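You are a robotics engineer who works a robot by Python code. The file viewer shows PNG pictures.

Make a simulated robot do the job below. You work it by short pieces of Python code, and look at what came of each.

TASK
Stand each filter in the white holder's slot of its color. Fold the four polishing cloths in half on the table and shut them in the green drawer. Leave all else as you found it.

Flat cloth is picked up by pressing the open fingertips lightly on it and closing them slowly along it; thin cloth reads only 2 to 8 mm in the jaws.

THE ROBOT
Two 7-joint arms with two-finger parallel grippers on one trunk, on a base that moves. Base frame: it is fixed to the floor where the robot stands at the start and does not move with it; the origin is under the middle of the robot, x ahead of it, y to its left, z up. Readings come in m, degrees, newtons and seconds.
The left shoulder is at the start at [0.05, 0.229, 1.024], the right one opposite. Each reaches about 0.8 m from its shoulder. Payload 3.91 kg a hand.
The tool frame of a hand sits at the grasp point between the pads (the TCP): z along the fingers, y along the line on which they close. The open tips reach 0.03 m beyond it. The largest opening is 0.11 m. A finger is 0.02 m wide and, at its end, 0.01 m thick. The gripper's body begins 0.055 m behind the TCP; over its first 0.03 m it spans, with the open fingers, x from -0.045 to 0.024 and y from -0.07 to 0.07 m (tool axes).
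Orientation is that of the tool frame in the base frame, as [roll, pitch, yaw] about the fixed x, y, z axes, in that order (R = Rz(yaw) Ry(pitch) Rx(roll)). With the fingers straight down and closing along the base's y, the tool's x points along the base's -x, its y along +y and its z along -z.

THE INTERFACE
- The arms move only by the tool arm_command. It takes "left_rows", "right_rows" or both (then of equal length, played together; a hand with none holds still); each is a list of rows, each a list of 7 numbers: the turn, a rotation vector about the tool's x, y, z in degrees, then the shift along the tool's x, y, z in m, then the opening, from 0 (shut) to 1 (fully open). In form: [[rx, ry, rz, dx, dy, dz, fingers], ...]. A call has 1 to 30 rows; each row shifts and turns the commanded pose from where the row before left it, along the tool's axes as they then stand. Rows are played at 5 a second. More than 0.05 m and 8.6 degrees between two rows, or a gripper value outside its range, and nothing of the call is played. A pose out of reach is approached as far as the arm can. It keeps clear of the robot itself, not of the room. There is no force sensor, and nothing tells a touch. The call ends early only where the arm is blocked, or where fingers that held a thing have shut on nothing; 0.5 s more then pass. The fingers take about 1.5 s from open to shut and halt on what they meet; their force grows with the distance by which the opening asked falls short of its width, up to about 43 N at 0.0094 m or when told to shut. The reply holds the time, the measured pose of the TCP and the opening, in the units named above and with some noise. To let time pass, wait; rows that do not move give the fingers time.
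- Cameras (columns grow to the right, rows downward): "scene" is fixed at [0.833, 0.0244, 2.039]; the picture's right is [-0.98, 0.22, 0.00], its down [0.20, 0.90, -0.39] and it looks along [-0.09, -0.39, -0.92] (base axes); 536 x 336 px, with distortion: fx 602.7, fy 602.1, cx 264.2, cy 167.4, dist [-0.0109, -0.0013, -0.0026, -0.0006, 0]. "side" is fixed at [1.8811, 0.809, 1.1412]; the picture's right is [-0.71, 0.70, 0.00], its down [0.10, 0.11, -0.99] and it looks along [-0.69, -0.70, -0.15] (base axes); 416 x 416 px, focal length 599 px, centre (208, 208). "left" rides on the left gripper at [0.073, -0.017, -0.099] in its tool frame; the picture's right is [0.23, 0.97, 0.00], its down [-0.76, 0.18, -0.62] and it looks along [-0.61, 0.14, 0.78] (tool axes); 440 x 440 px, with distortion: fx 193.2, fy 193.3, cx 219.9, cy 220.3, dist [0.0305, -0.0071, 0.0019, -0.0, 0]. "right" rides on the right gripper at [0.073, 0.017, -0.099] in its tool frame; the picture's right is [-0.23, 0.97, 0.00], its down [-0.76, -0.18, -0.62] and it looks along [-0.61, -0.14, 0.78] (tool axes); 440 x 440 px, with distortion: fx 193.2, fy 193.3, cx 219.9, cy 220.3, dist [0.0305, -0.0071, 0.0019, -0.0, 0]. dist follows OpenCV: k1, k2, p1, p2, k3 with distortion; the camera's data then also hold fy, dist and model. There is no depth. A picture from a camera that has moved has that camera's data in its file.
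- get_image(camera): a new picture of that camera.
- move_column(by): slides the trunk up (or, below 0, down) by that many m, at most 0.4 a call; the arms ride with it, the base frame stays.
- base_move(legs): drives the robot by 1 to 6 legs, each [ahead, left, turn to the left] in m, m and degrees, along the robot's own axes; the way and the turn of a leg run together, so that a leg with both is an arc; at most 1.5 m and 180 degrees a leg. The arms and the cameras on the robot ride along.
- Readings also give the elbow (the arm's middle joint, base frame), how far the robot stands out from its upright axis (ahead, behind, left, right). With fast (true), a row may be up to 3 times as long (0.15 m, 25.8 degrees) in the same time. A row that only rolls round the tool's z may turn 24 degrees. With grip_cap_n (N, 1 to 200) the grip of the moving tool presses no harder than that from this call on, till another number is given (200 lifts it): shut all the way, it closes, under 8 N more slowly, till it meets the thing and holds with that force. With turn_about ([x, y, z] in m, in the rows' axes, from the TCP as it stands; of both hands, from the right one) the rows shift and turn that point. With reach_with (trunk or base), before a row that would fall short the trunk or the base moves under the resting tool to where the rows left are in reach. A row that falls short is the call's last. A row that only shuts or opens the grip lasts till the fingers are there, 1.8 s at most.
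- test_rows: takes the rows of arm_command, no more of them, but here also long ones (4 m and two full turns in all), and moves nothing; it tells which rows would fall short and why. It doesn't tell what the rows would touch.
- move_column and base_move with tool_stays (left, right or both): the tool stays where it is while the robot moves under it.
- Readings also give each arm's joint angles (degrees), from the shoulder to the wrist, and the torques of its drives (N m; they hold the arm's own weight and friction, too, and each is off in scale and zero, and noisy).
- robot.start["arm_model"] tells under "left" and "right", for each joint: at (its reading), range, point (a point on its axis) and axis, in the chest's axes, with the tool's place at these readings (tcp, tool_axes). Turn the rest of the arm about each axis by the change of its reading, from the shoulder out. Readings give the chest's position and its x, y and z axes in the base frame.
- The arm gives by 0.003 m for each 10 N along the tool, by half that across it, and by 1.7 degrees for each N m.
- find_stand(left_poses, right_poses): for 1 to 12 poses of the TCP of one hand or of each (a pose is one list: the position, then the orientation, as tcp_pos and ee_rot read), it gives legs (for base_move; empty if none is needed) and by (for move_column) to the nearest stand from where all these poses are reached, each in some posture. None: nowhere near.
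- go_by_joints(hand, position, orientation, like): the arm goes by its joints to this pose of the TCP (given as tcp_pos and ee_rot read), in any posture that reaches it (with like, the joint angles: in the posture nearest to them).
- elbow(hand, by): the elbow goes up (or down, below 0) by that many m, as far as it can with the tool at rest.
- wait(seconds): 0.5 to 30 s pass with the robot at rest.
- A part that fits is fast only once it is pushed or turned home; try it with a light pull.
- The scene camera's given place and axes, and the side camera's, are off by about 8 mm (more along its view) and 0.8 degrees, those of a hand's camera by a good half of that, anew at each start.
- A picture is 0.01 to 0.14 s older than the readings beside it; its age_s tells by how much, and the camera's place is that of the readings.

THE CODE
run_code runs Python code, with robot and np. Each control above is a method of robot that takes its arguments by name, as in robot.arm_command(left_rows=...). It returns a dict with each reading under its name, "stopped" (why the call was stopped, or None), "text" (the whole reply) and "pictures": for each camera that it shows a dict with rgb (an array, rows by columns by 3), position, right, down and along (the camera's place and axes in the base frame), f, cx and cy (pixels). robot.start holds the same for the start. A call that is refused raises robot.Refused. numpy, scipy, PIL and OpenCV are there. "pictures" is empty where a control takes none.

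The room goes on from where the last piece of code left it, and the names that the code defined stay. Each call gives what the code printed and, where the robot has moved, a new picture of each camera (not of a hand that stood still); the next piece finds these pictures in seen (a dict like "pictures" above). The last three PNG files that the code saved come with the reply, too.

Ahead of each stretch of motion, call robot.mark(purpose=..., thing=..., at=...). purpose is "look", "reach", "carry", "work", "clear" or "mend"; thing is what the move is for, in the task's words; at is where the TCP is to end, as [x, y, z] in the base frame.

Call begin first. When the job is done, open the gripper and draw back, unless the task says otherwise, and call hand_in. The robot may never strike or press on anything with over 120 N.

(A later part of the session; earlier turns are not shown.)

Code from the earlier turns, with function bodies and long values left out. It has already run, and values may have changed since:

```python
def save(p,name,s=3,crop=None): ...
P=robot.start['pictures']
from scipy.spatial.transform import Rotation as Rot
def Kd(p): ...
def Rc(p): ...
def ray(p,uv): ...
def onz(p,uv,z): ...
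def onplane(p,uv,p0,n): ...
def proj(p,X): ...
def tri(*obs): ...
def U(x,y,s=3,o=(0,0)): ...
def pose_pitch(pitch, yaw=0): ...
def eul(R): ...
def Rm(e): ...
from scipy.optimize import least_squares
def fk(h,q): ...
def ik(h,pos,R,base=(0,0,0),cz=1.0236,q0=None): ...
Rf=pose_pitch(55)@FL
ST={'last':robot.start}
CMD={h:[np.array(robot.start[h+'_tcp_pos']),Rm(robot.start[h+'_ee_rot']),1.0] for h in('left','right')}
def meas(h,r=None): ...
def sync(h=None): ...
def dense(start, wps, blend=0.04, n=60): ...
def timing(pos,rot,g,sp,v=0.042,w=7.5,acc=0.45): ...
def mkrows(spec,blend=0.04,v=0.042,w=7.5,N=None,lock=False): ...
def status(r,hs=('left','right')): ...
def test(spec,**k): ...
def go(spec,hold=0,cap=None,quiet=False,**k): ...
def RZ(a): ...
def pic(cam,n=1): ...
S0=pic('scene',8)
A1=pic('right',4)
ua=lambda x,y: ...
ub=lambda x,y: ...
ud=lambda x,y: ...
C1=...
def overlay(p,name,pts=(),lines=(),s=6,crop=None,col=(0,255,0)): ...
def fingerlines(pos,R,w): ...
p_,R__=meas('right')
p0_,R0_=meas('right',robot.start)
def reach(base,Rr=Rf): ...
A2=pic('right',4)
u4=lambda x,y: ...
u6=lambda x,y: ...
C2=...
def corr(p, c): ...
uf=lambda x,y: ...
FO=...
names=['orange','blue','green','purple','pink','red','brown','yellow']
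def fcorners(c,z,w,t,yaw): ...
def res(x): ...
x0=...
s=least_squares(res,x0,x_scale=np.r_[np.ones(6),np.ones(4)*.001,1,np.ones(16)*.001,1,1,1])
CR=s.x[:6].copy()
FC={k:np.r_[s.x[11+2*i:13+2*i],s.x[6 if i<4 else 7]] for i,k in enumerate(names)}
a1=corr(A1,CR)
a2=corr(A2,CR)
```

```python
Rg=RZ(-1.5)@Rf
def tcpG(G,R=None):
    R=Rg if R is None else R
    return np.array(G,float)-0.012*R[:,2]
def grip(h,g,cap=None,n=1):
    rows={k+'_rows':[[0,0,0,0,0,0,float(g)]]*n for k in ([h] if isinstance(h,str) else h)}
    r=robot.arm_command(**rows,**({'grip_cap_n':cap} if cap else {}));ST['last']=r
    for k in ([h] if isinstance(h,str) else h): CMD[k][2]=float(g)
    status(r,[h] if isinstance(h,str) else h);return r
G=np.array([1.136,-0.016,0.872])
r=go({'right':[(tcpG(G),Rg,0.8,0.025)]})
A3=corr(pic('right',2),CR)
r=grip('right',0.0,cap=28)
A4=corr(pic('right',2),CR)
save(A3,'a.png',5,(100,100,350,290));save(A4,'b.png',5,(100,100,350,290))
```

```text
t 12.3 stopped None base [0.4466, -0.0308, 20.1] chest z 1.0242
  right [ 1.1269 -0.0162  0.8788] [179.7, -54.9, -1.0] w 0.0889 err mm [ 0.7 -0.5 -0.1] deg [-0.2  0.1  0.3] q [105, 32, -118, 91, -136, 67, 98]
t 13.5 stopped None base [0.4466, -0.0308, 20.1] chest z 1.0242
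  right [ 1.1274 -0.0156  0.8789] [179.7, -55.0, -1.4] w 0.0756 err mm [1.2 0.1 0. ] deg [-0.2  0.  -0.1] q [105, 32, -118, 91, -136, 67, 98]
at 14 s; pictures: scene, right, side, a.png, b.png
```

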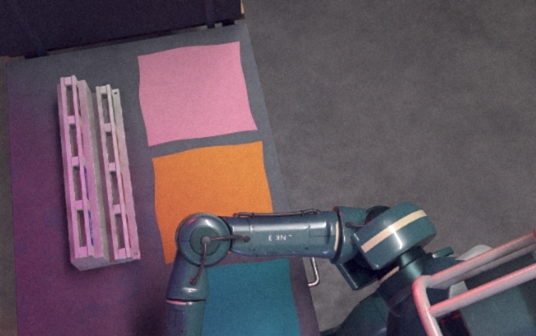

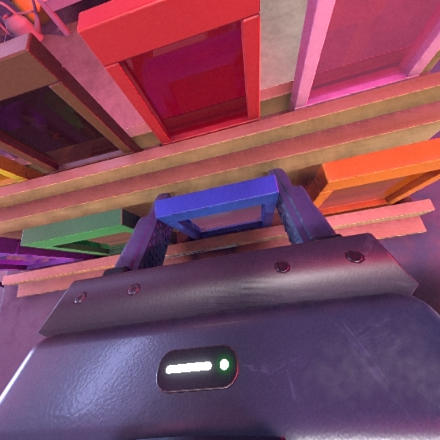

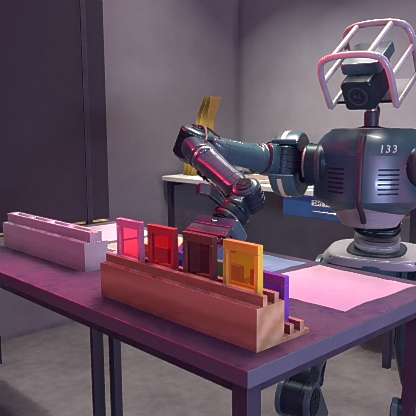

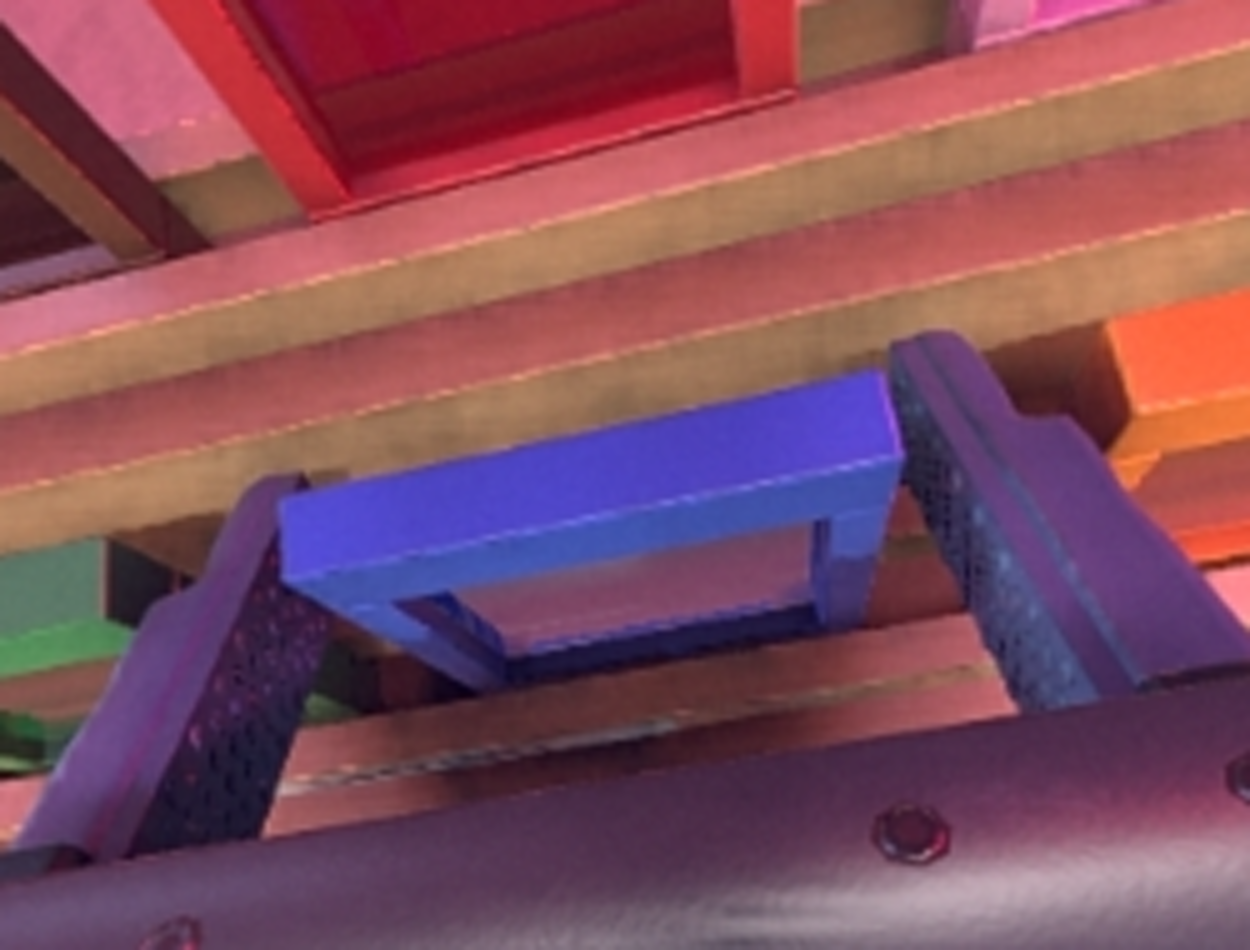

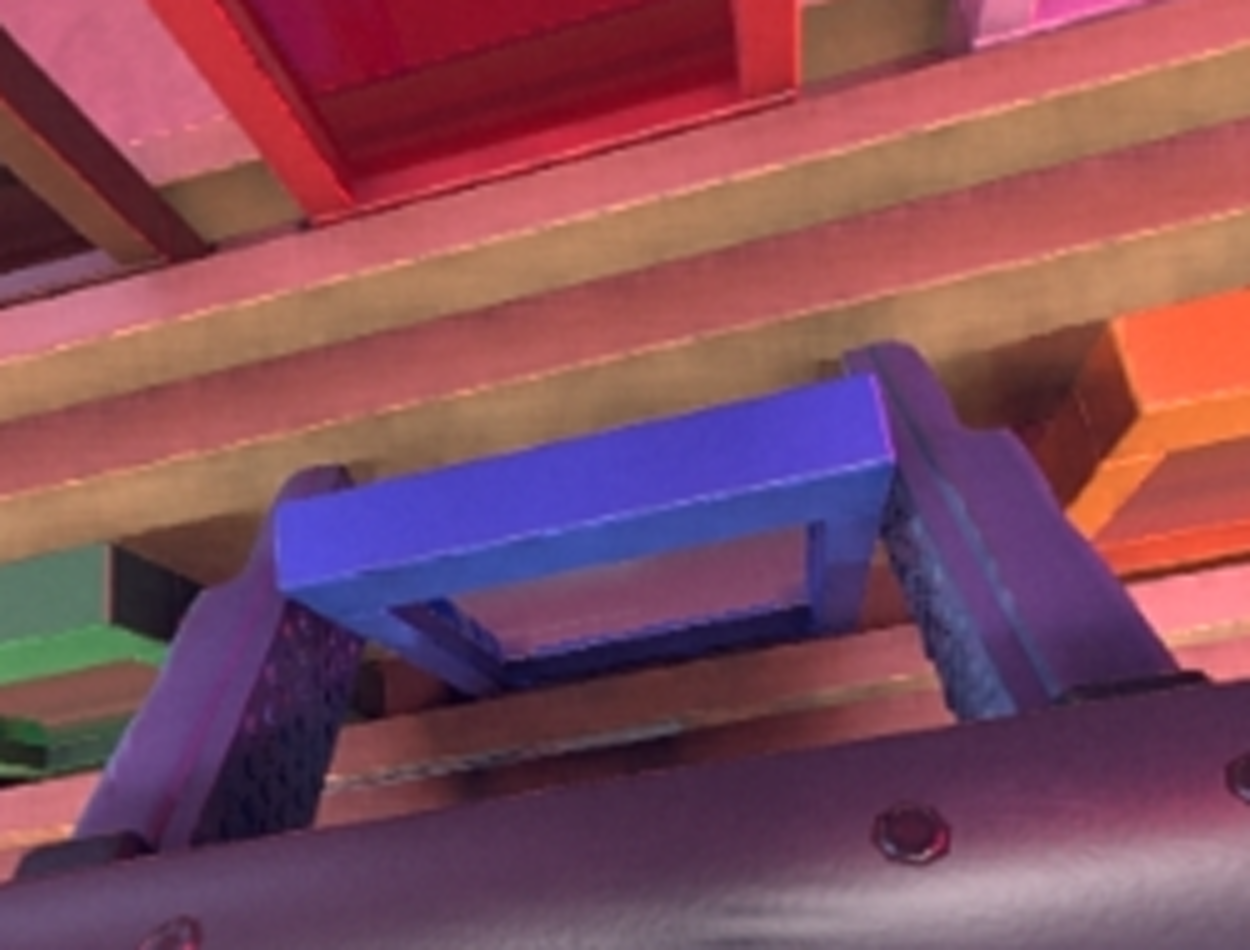

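```python
uh=lambda x,y:U(x,y,8,(340,70));us=lambda x,y:U(x,y,6,(40,160))
for n,a,b in [('bottom back',uh(165,442),us(245,665)),('rail back',uh(457,128),us(213,588)),('rear slot back',uh(617,140),us(238,528)),('rear slot front',uh(640,198),us(280,523)),('front slot back',uh(512,662),us(470,535)),('front slot front',uh(530,712),us(512,528)),('screw',uh(428,864),us(575,565))]:
    print(n,*tri((a1,a),(S0,b)))
print(onz(a1,uh(617,140),.89),onz(a1,uh(640,198),.89),onz(a1,uh(512,662),.83),onz(a1,uh(530,712),.83))
save(S0,'a.png',8,(45,65,150,175));save(S0,'b.png',8,(45,165,150,275))
```

```text
bottom back [ 1.1411 -0.3473  0.8062] [0.0003, 0.0003]
rail back [ 1.1267 -0.348   0.8947] [0.0007, 0.0007]
rear slot back [ 1.1161 -0.3667  0.8954] [0.0001, 0.0001]
rear slot front [ 1.1027 -0.3647  0.8966] [0.0005, 0.0005]
front slot back [ 1.0541 -0.3664  0.8372] [0.001, 0.001]
front slot front [ 1.0407 -0.3641  0.8398] [0.0026, 0.0026]
screw [ 1.0243 -0.3545  0.816 ] [0.0016, 0.0016]
[ 1.1205 -0.3721  0.89  ] [ 1.1081 -0.3708  0.89  ] [ 1.0583 -0.3716  0.83  ] [ 1.0472 -0.3706  0.83  ]
at 14 s; pictures: a.png, b.png
```

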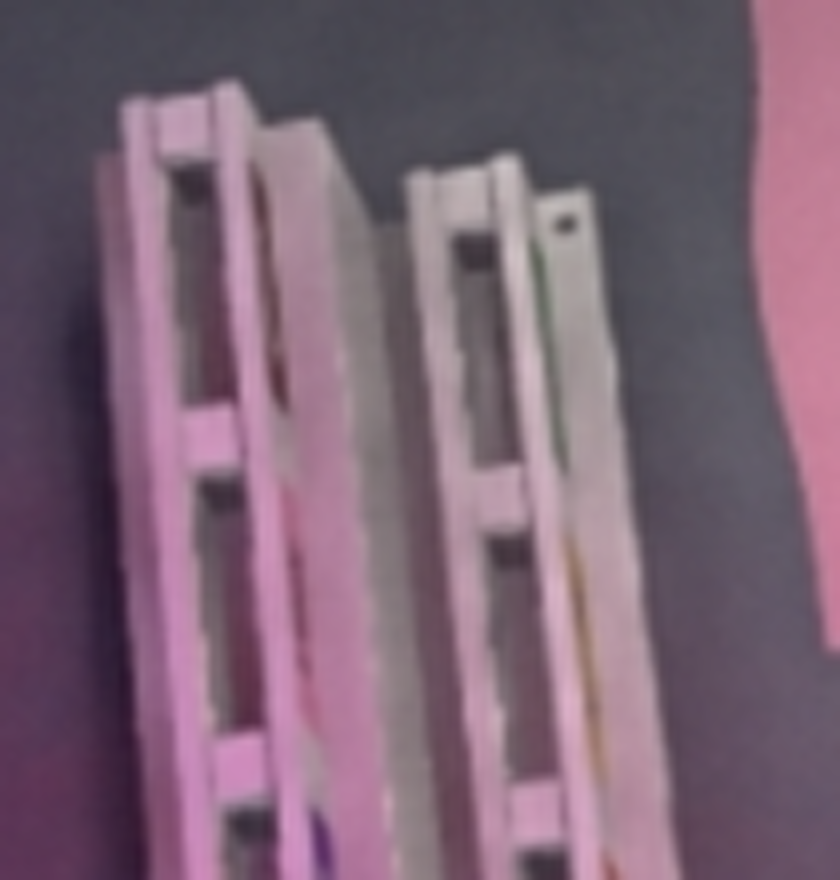

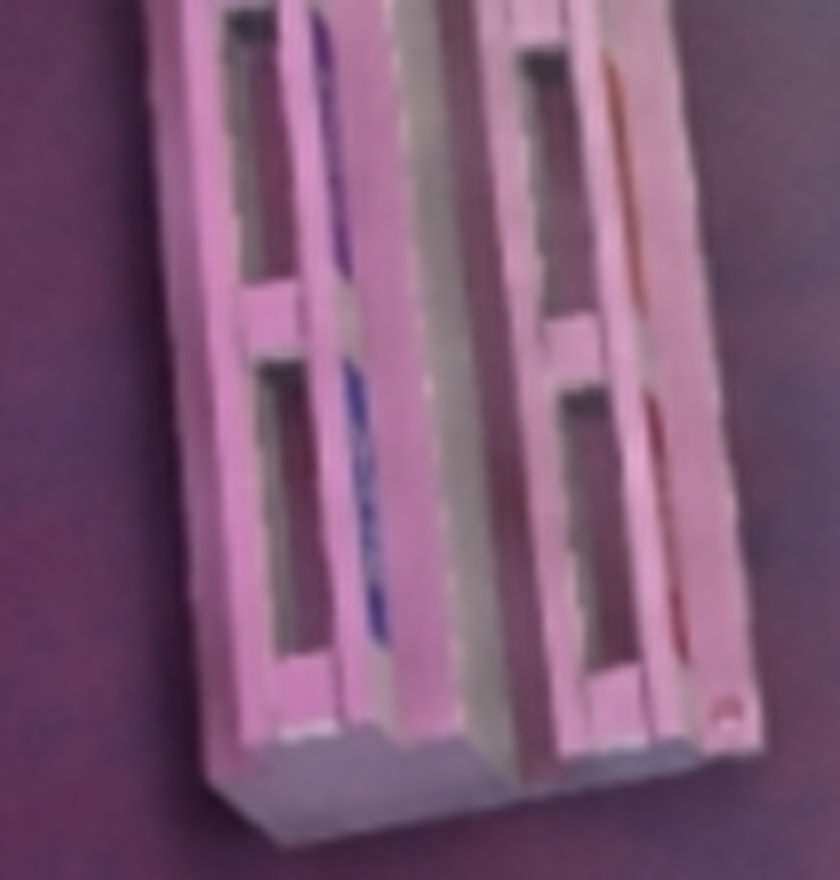

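```python
robot.mark(purpose='carry',thing='blue filter',at=tcpG([1.113,-0.412,0.935]).tolist())
r=go({'right':[(tcpG([1.136,-0.016,0.912]),Rg,0.0,0.02),(tcpG([1.075,-0.035,0.95]),Rg,0.0),(tcpG([1.06,-0.25,0.995]),Rg,0.0),(tcpG([1.06,-0.36,0.995]),Rg,0.0)]},blend=[0.015,0.04,0.05])
A5=corr(pic('right',4),CR);T5=meas('right')
save(A5,'a.png',6,(140,70,440,290));save(A5,'b.png',7,(130,90,330,270))
```

```text
t 16.8 stopped None base [0.4466, -0.0308, 20.1] chest z 1.0245
  right [ 1.0503 -0.3599  1.0021] [179.7, -55.1, -1.3] w 0.0756 err mm [ 0.1 -0.2  0.2] deg [-0.2 -0.1 -0. ] q [133, 97, -112, 116, -122, 68, 43]
at 17 s; pictures: scene, right, side, a.png, b.png
```

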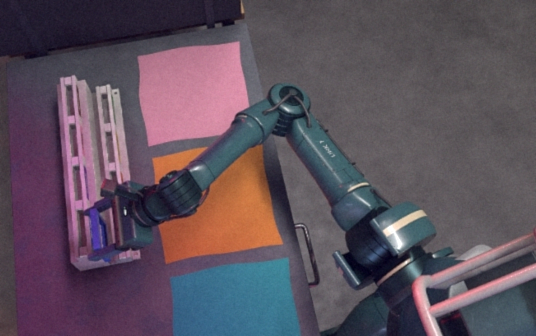

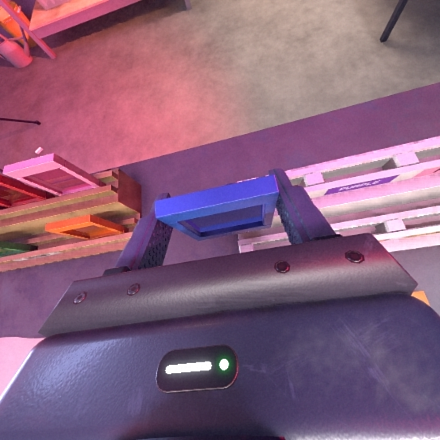

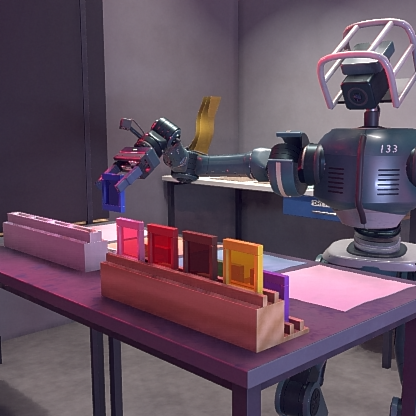

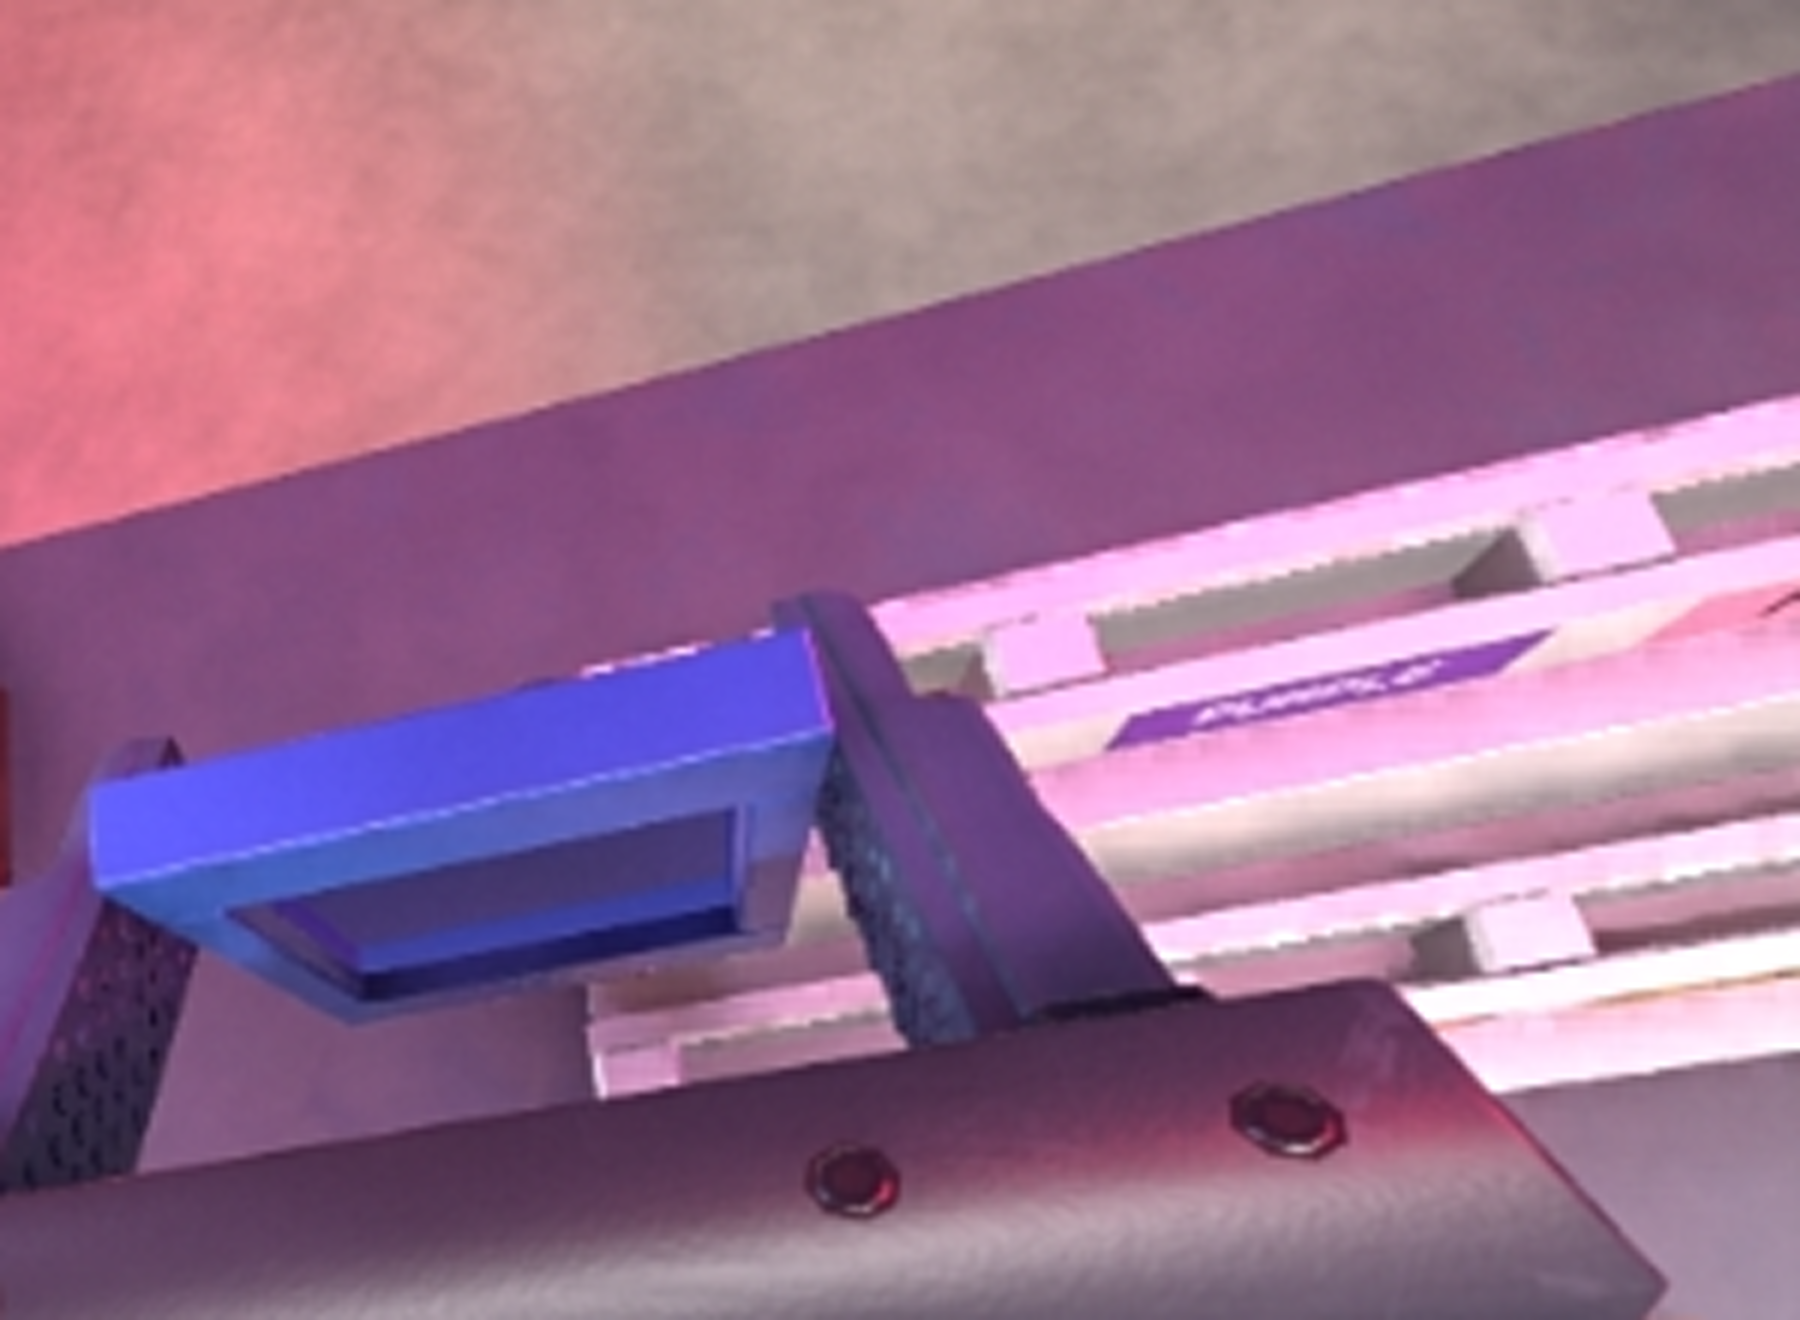

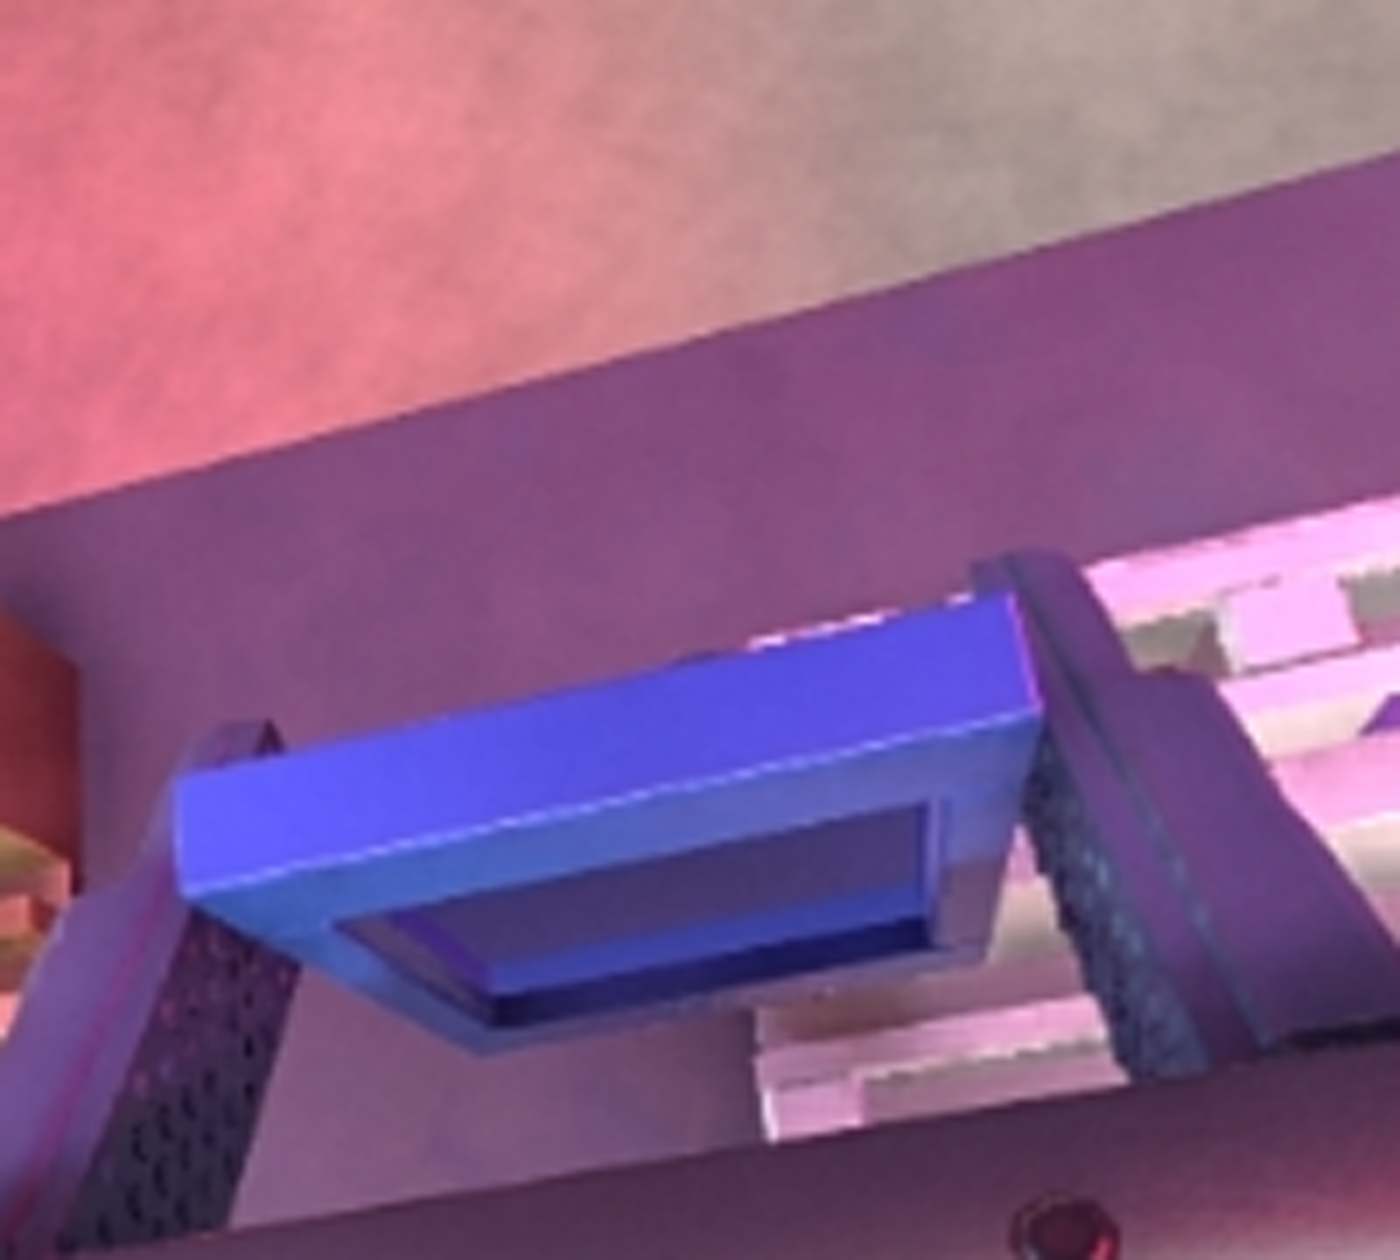

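```python
u7=lambda x,y:U(x,y,7,(130,90));u6=lambda x,y:U(x,y,6,(140,70))
FW,FT=0.076,0.011
def fmodel(H): return np.array([[FT/2,FW/2,0],[FT/2,-FW/2,0],[-FT/2,FW/2,0],[-FT/2,-FW/2,0],[-FT/2,FW/2,-H],[-FT/2,-FW/2,-H]])
def fitfilter(cam,uvs,c0,H=None):
    def f(x):
        X=x[:3]+Rot.from_rotvec(np.radians(x[3:6])).apply(fmodel(H or x[6]))
        return np.r_[(proj(cam,X)-np.array(uvs)).ravel(),(x[6]-0.088)*10]
    s=least_squares(f,np.r_[c0,0,0,0,0.088],x_scale=[.001]*3+[1]*3+[.001]);return s.x,s.fun
x,e=fitfilter(A5,[u7(175,778),u7(1013,592),u7(182,897),u7(1042,711),u7(478,1056),u7(986,957)],[1.06,-0.36,1.015]);print(x,e.round(2))
for z in(0.885,0.89,0.895):
  print(z,[onz(A5,u6(*q),z)[:2].round(4).tolist() for q in[(983,628),(995,698),(1087,616),(1105,673),(1520,515),(1542,585),(1648,493),(1677,555)]])
  print('   ',[onz(A5,u6(*q),z-.06)[:2].round(4).tolist() for q in[(676,1040),(1465,912),(1483,973),(1577,893),(1595,958)]])
print(tri((A5,u6(676,1040)),(a1,uh(512,662))),tri((A5,u6(590,1022)),(a1,uh(365,638))))
```

```text
[ 1.06   -0.3599  1.0134 -0.3053  0.0198 -1.0269  0.0877] [ 0.06  0.53 -0.09 -0.04 -0.09 -0.36  0.15 -0.09 -0.04 -0.26 -0.02  0.22 -0.  ]
0.885 [[1.1197, -0.4573], [1.1039, -0.4553], [1.1169, -0.4771], [1.1038, -0.4766], [1.1167, -0.5565], [1.1016, -0.5544], [1.1151, -0.5776], [1.1015, -0.5769]]
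    [[1.0567, -0.3775], [1.0516, -0.5558], [1.0377, -0.5541], [1.0513, -0.5781], [1.0366, -0.5758]]
0.89 [[1.1174, -0.4556], [1.1019, -0.4536], [1.1147, -0.475], [1.1019, -0.4745], [1.1145, -0.5526], [1.0997, -0.5507], [1.1129, -0.5734], [1.0996, -0.5727]]
    [[1.0559, -0.3775], [1.051, -0.5528], [1.0372, -0.5511], [1.0506, -0.5747], [1.0362, -0.5724]]
0.895 [[1.1151, -0.4539], [1.0999, -0.4519], [1.1124, -0.4728], [1.0999, -0.4724], [1.1122, -0.5488], [1.0977, -0.5469], [1.1107, -0.5691], [1.0977, -0.5684]]
    [[1.0552, -0.3775], [1.0503, -0.5497], [1.0368, -0.5481], [1.0499, -0.5713], [1.0358, -0.569]]
(array([ 1.0589, -0.3767,  0.8243]), [0.0022, 0.0022]) (array([ 1.0694, -0.3556,  0.8238]), [0.0039, 0.0039])
at 17 s; pictures: none, as the robot has not moved
```

```python
r=go({'right':[(tcpG([1.1125,-0.416,0.985]),Rg,0.0),(tcpG([1.1125,-0.4165,0.966]),Rg,0.0)]},blend=0.015)
A6=corr(pic('right',4),CR)
save(A6,'a.png',6,(140,110,440,290));save(A6,'b.png',9,(140,160,310,275))
```

```text
t 18.2 stopped None base [0.4466, -0.0308, 20.1] chest z 1.0245
  right [ 1.103  -0.4167  0.9738] [179.4, -54.9, -1.0] w 0.0756 err mm [ 0.3 -0.5  0.9] deg [-0.3  0.1  0. ] q [127, 95, -114, 100, -118, 55, 33]
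at 18 s; pictures: scene, right, side, a.png, b.png
```

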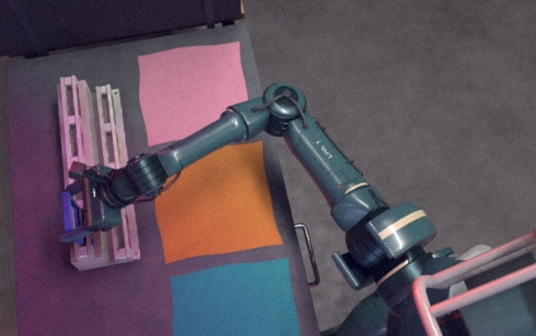

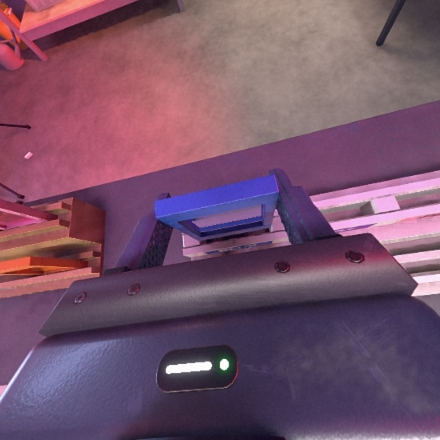

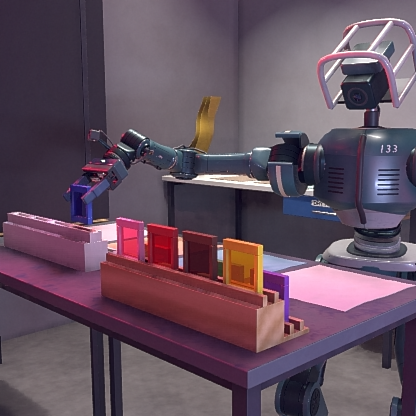

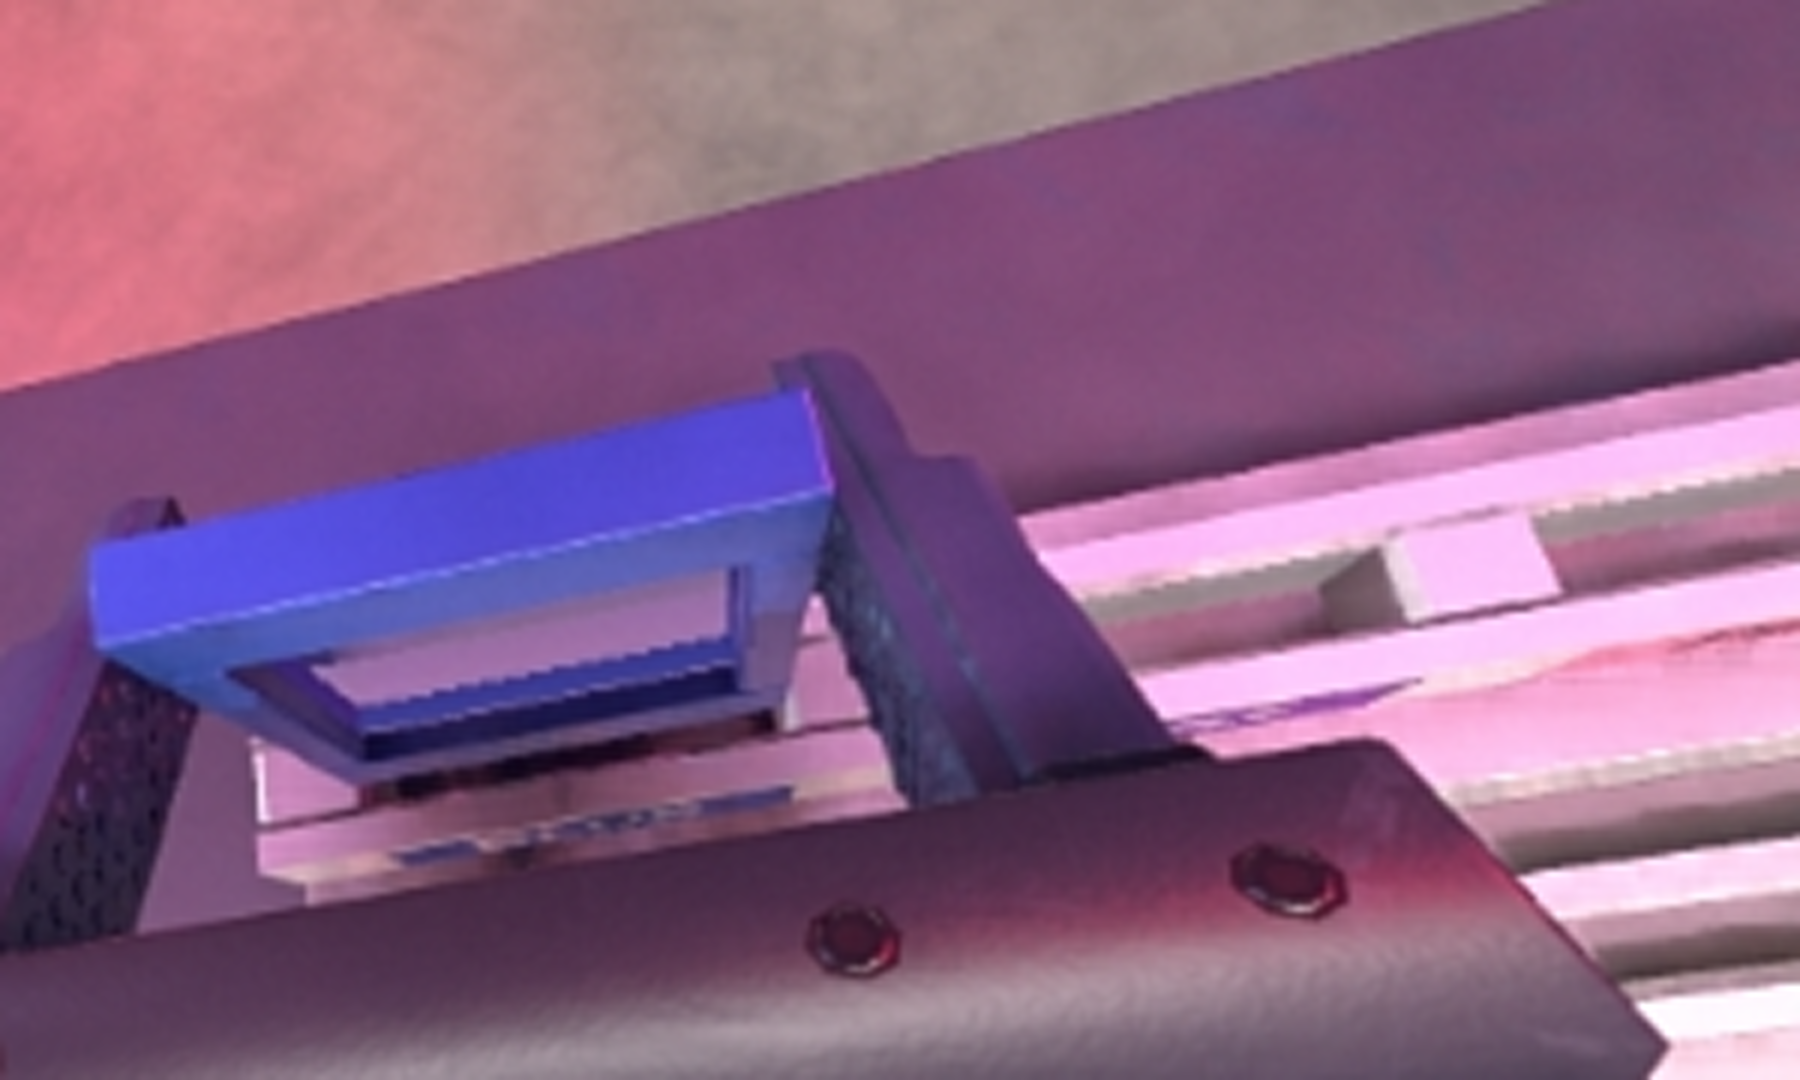

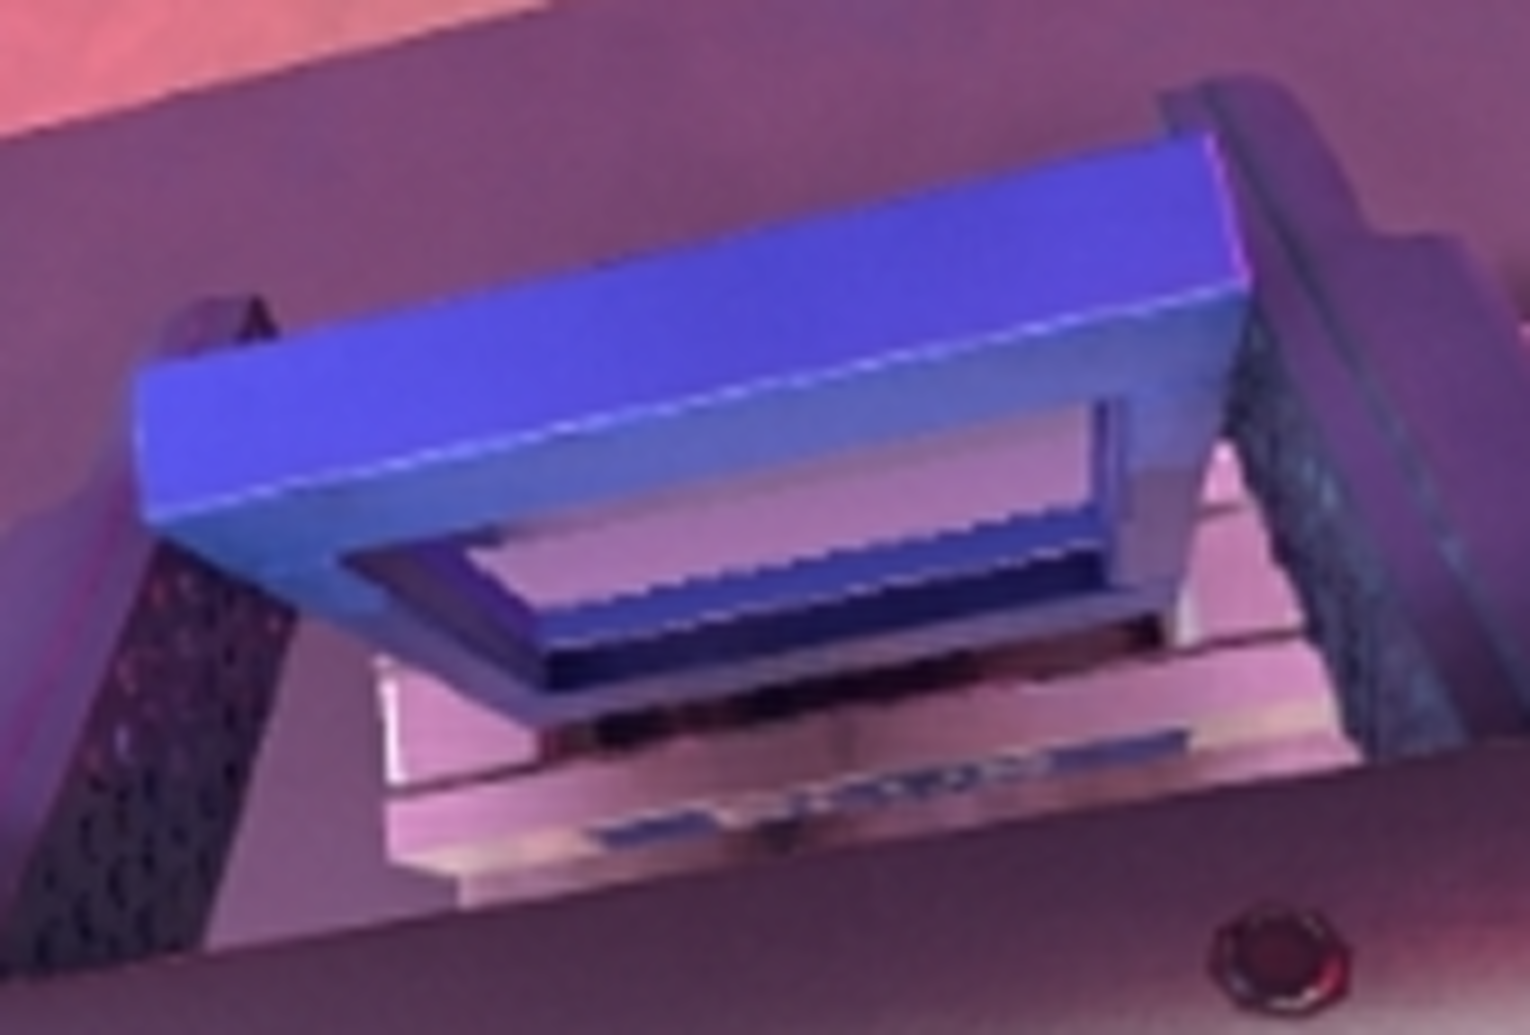

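```python
u9=lambda x,y:U(x,y,9,(140,160));u6b=lambda x,y:U(x,y,6,(140,110))
for a,b in[((1648,493),(1533,512)),((1677,555),(1562,592)),((1520,515),(1383,543)),((1542,585),(1410,625))]:
    print(*tri((A5,u6(*a)),(A6,u6b(*b))))
print(*tri((A5,u6(995,698)),(A6,u9(1178,645))))
x,e=fitfilter(A6,[u9(135,372),u9(1210,132),u9(146,524),u9(1250,284),u9(527,728),u9(1175,603)],[1.11,-0.41,0.985]);print(x,e.round(2))
print('bottom centre',x[:3]+Rot.from_rotvec(np.radians(x[3:6])).apply([0,0,-x[6]]))
for z in (0.883,0.886):
  print(z,[onz(A6,u9(*q),z)[:2].round(4).tolist() for q in[(537,762),(1178,645),(1198,641),(1200,517)]],[onz(A6,u6b(*q),z)[:2].round(4).tolist() for q in[(1533,512),(1562,592),(1383,543),(1410,625)]])
```

```text
[ 1.1164 -0.5802  0.882 ] [0.0, 0.0]
[ 1.1022 -0.5782  0.8834] [0.0001, 0.0001]
[ 1.1145 -0.553   0.8898] [0.0002, 0.0002]
[ 1.1014 -0.5545  0.8851] [0.0002, 0.0002]
[ 1.1043 -0.4557  0.8839] [0.0, 0.0]
[ 1.1128 -0.4167  0.9846 -0.3373  0.0744 -0.8447  0.0891] [ 0.14  0.46  0.05 -0.06 -0.17 -0.33  0.01 -0.04 -0.02 -0.14 -0.04  0.11  0.01]
bottom centre [ 1.1127 -0.4172  0.8955]
0.883 [[1.1058, -0.3764], [1.1045, -0.4558], [1.1045, -0.4581], [1.1192, -0.4619]] [[1.1161, -0.5795], [1.1023, -0.5783], [1.116, -0.5572], [1.1017, -0.556]]
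0.886 [[1.1052, -0.3772], [1.1039, -0.4554], [1.1039, -0.4577], [1.1185, -0.4615]] [[1.1154, -0.5774], [1.1017, -0.5762], [1.1153, -0.5554], [1.1011, -0.5542]]
at 18 s; pictures: none, as the robot has not moved
```

```python
print('floor',*tri((A5,u6(1452,580)),(A6,u6b(1318,590))), onplane(A6,u6b(1318,590),[0,-0.557,0],[0,1,0]),onplane(A5,u6(1452,580),[0,-0.5565,0],[0,1,0]))
r=go({'right':[(tcpG([1.1118,-0.4157,0.955]),Rg,0.0,0.007),(tcpG([1.1118,-0.4157,0.934]),Rg,0.0,0.008)]},blend=0.003)
A7=corr(pic('right',4),CR)
save(A7,'b.png',9,(140,160,310,275))
print(r['right_joint torques'])
```

```text
floor [ 1.1141 -0.5539  0.8666] [0.0002, 0.0002] [ 1.1152 -0.557   0.8611] [ 1.1157 -0.5565  0.8627]
t 19.6 stopped None base [0.4466, -0.0308, 20.1] chest z 1.0225
  right [ 1.1026 -0.4156  0.9408] [179.5, -54.9, -1.1] w 0.0756 err mm [ 0.6 -0.2 -0.1] deg [-0.3  0.1 -0. ] q [129, 96, -120, 101, -121, 51, 36]
[5.69, -7.93, 7.32, 0.3, -0.44, -0.72, -0.01]
at 20 s; pictures: scene, right, side, b.png
```

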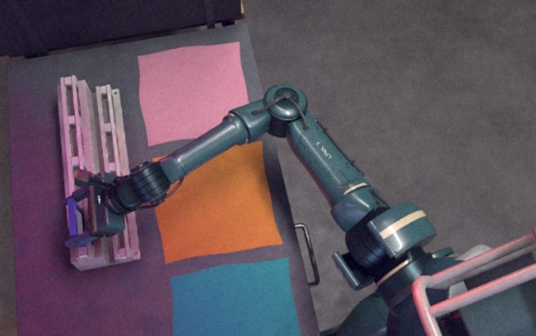

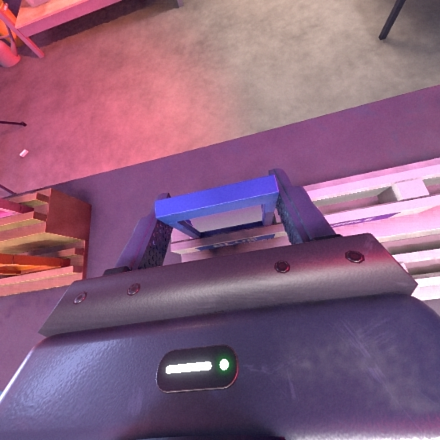

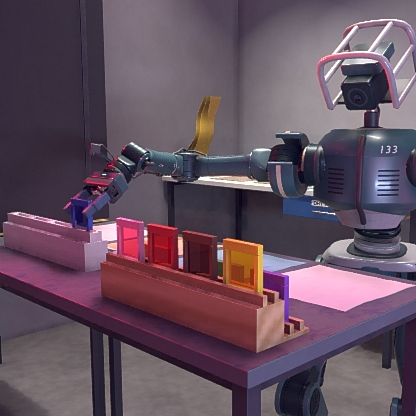

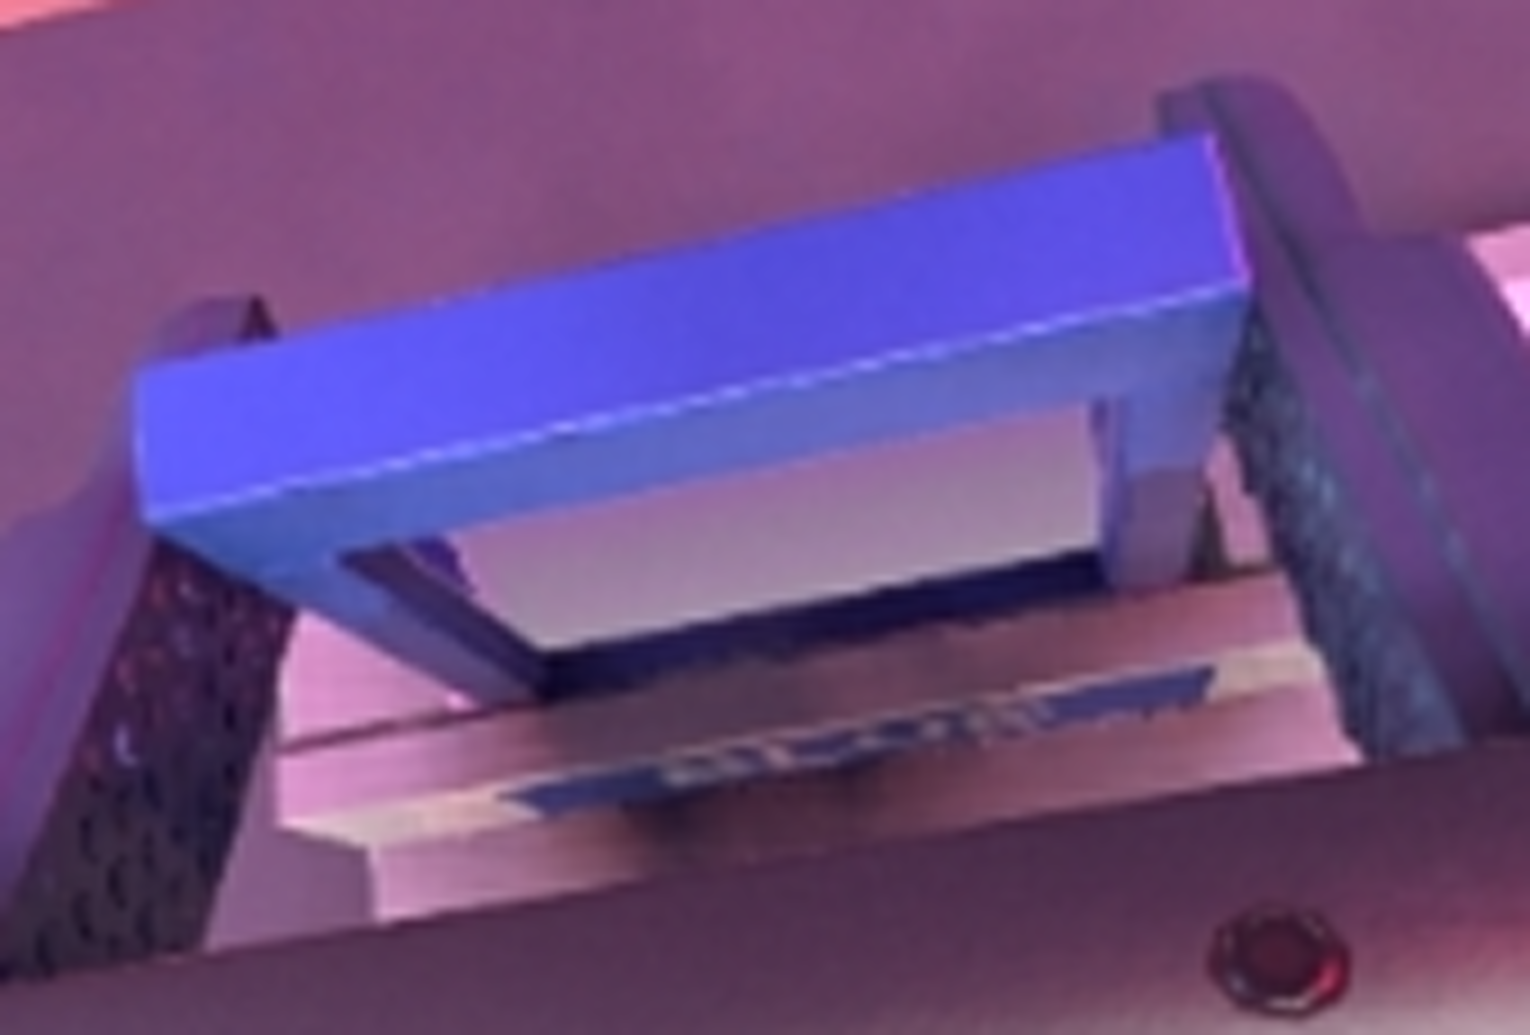

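```python
robot.mark(purpose='clear',thing='blue filter',at=tcpG([1.065,-0.41,0.965]).tolist())
r=grip('right',0.8)
A8=corr(pic('right',2),CR)
save(A8,'a.png',9,(140,160,310,275))
def Gof(k): return FC[k]+[0,-0.0015,-0.0195]
def pre(G,d=0.04): return tcpG(G)-d*Rg[:,2]
robot.mark(purpose='reach',thing='red filter',at=tcpG(Gof('red')).tolist())
r=go({'right':[(tcpG([1.07,-0.4157,0.96]),Rg,0.8,0.03),(tcpG([1.07,-0.30,0.98]),Rg,0.8),(pre(Gof('red'),0.09)+[0,-0.03,0],Rg,0.8),(pre(Gof('red')),Rg,0.8)]},blend=[0.02,0.05,0.025])
def fbox(c,yaw=-1.5,H=0.088):
    X=np.array(c)+(RZ(yaw)@fmodel(H).T).T
    return [X[[0,1,3,2,0]],X[[2,4,5,3]]]
B=corr(pic('right',3),CR)
overlay(B,'b.png',lines=fbox(Gof('red')+[0,0,0.0195])+fbox(Gof('pink')+[0,0,0.0195])+fbox(Gof('brown')+[0,0,0.0195]),s=5,crop=(60,90,420,280))
```

```text
t 20.2 stopped None base [0.4466, -0.0308, 20.1] chest z 1.0225
  right [ 1.1023 -0.4158  0.9415] [179.5, -54.9, -1.1] w 0.0875 err mm [ 0.3 -0.4  0.6] deg [-0.3  0.1 -0. ] q [129, 96, -120, 101, -121, 51, 35]
t 23.5 stopped None base [0.4466, -0.0308, 20.1] chest z 1.0238
  right [ 1.1583 -0.0161  0.9615] [179.6, -54.9, -1.4] w 0.0875 err mm [ 0.8  0.3 -0.6] deg [-0.2  0.1 -0.2] q [112, 30, -116, 83, -125, 66, 86]
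at 23 s; pictures: scene, right, side, a.png, b.png
```

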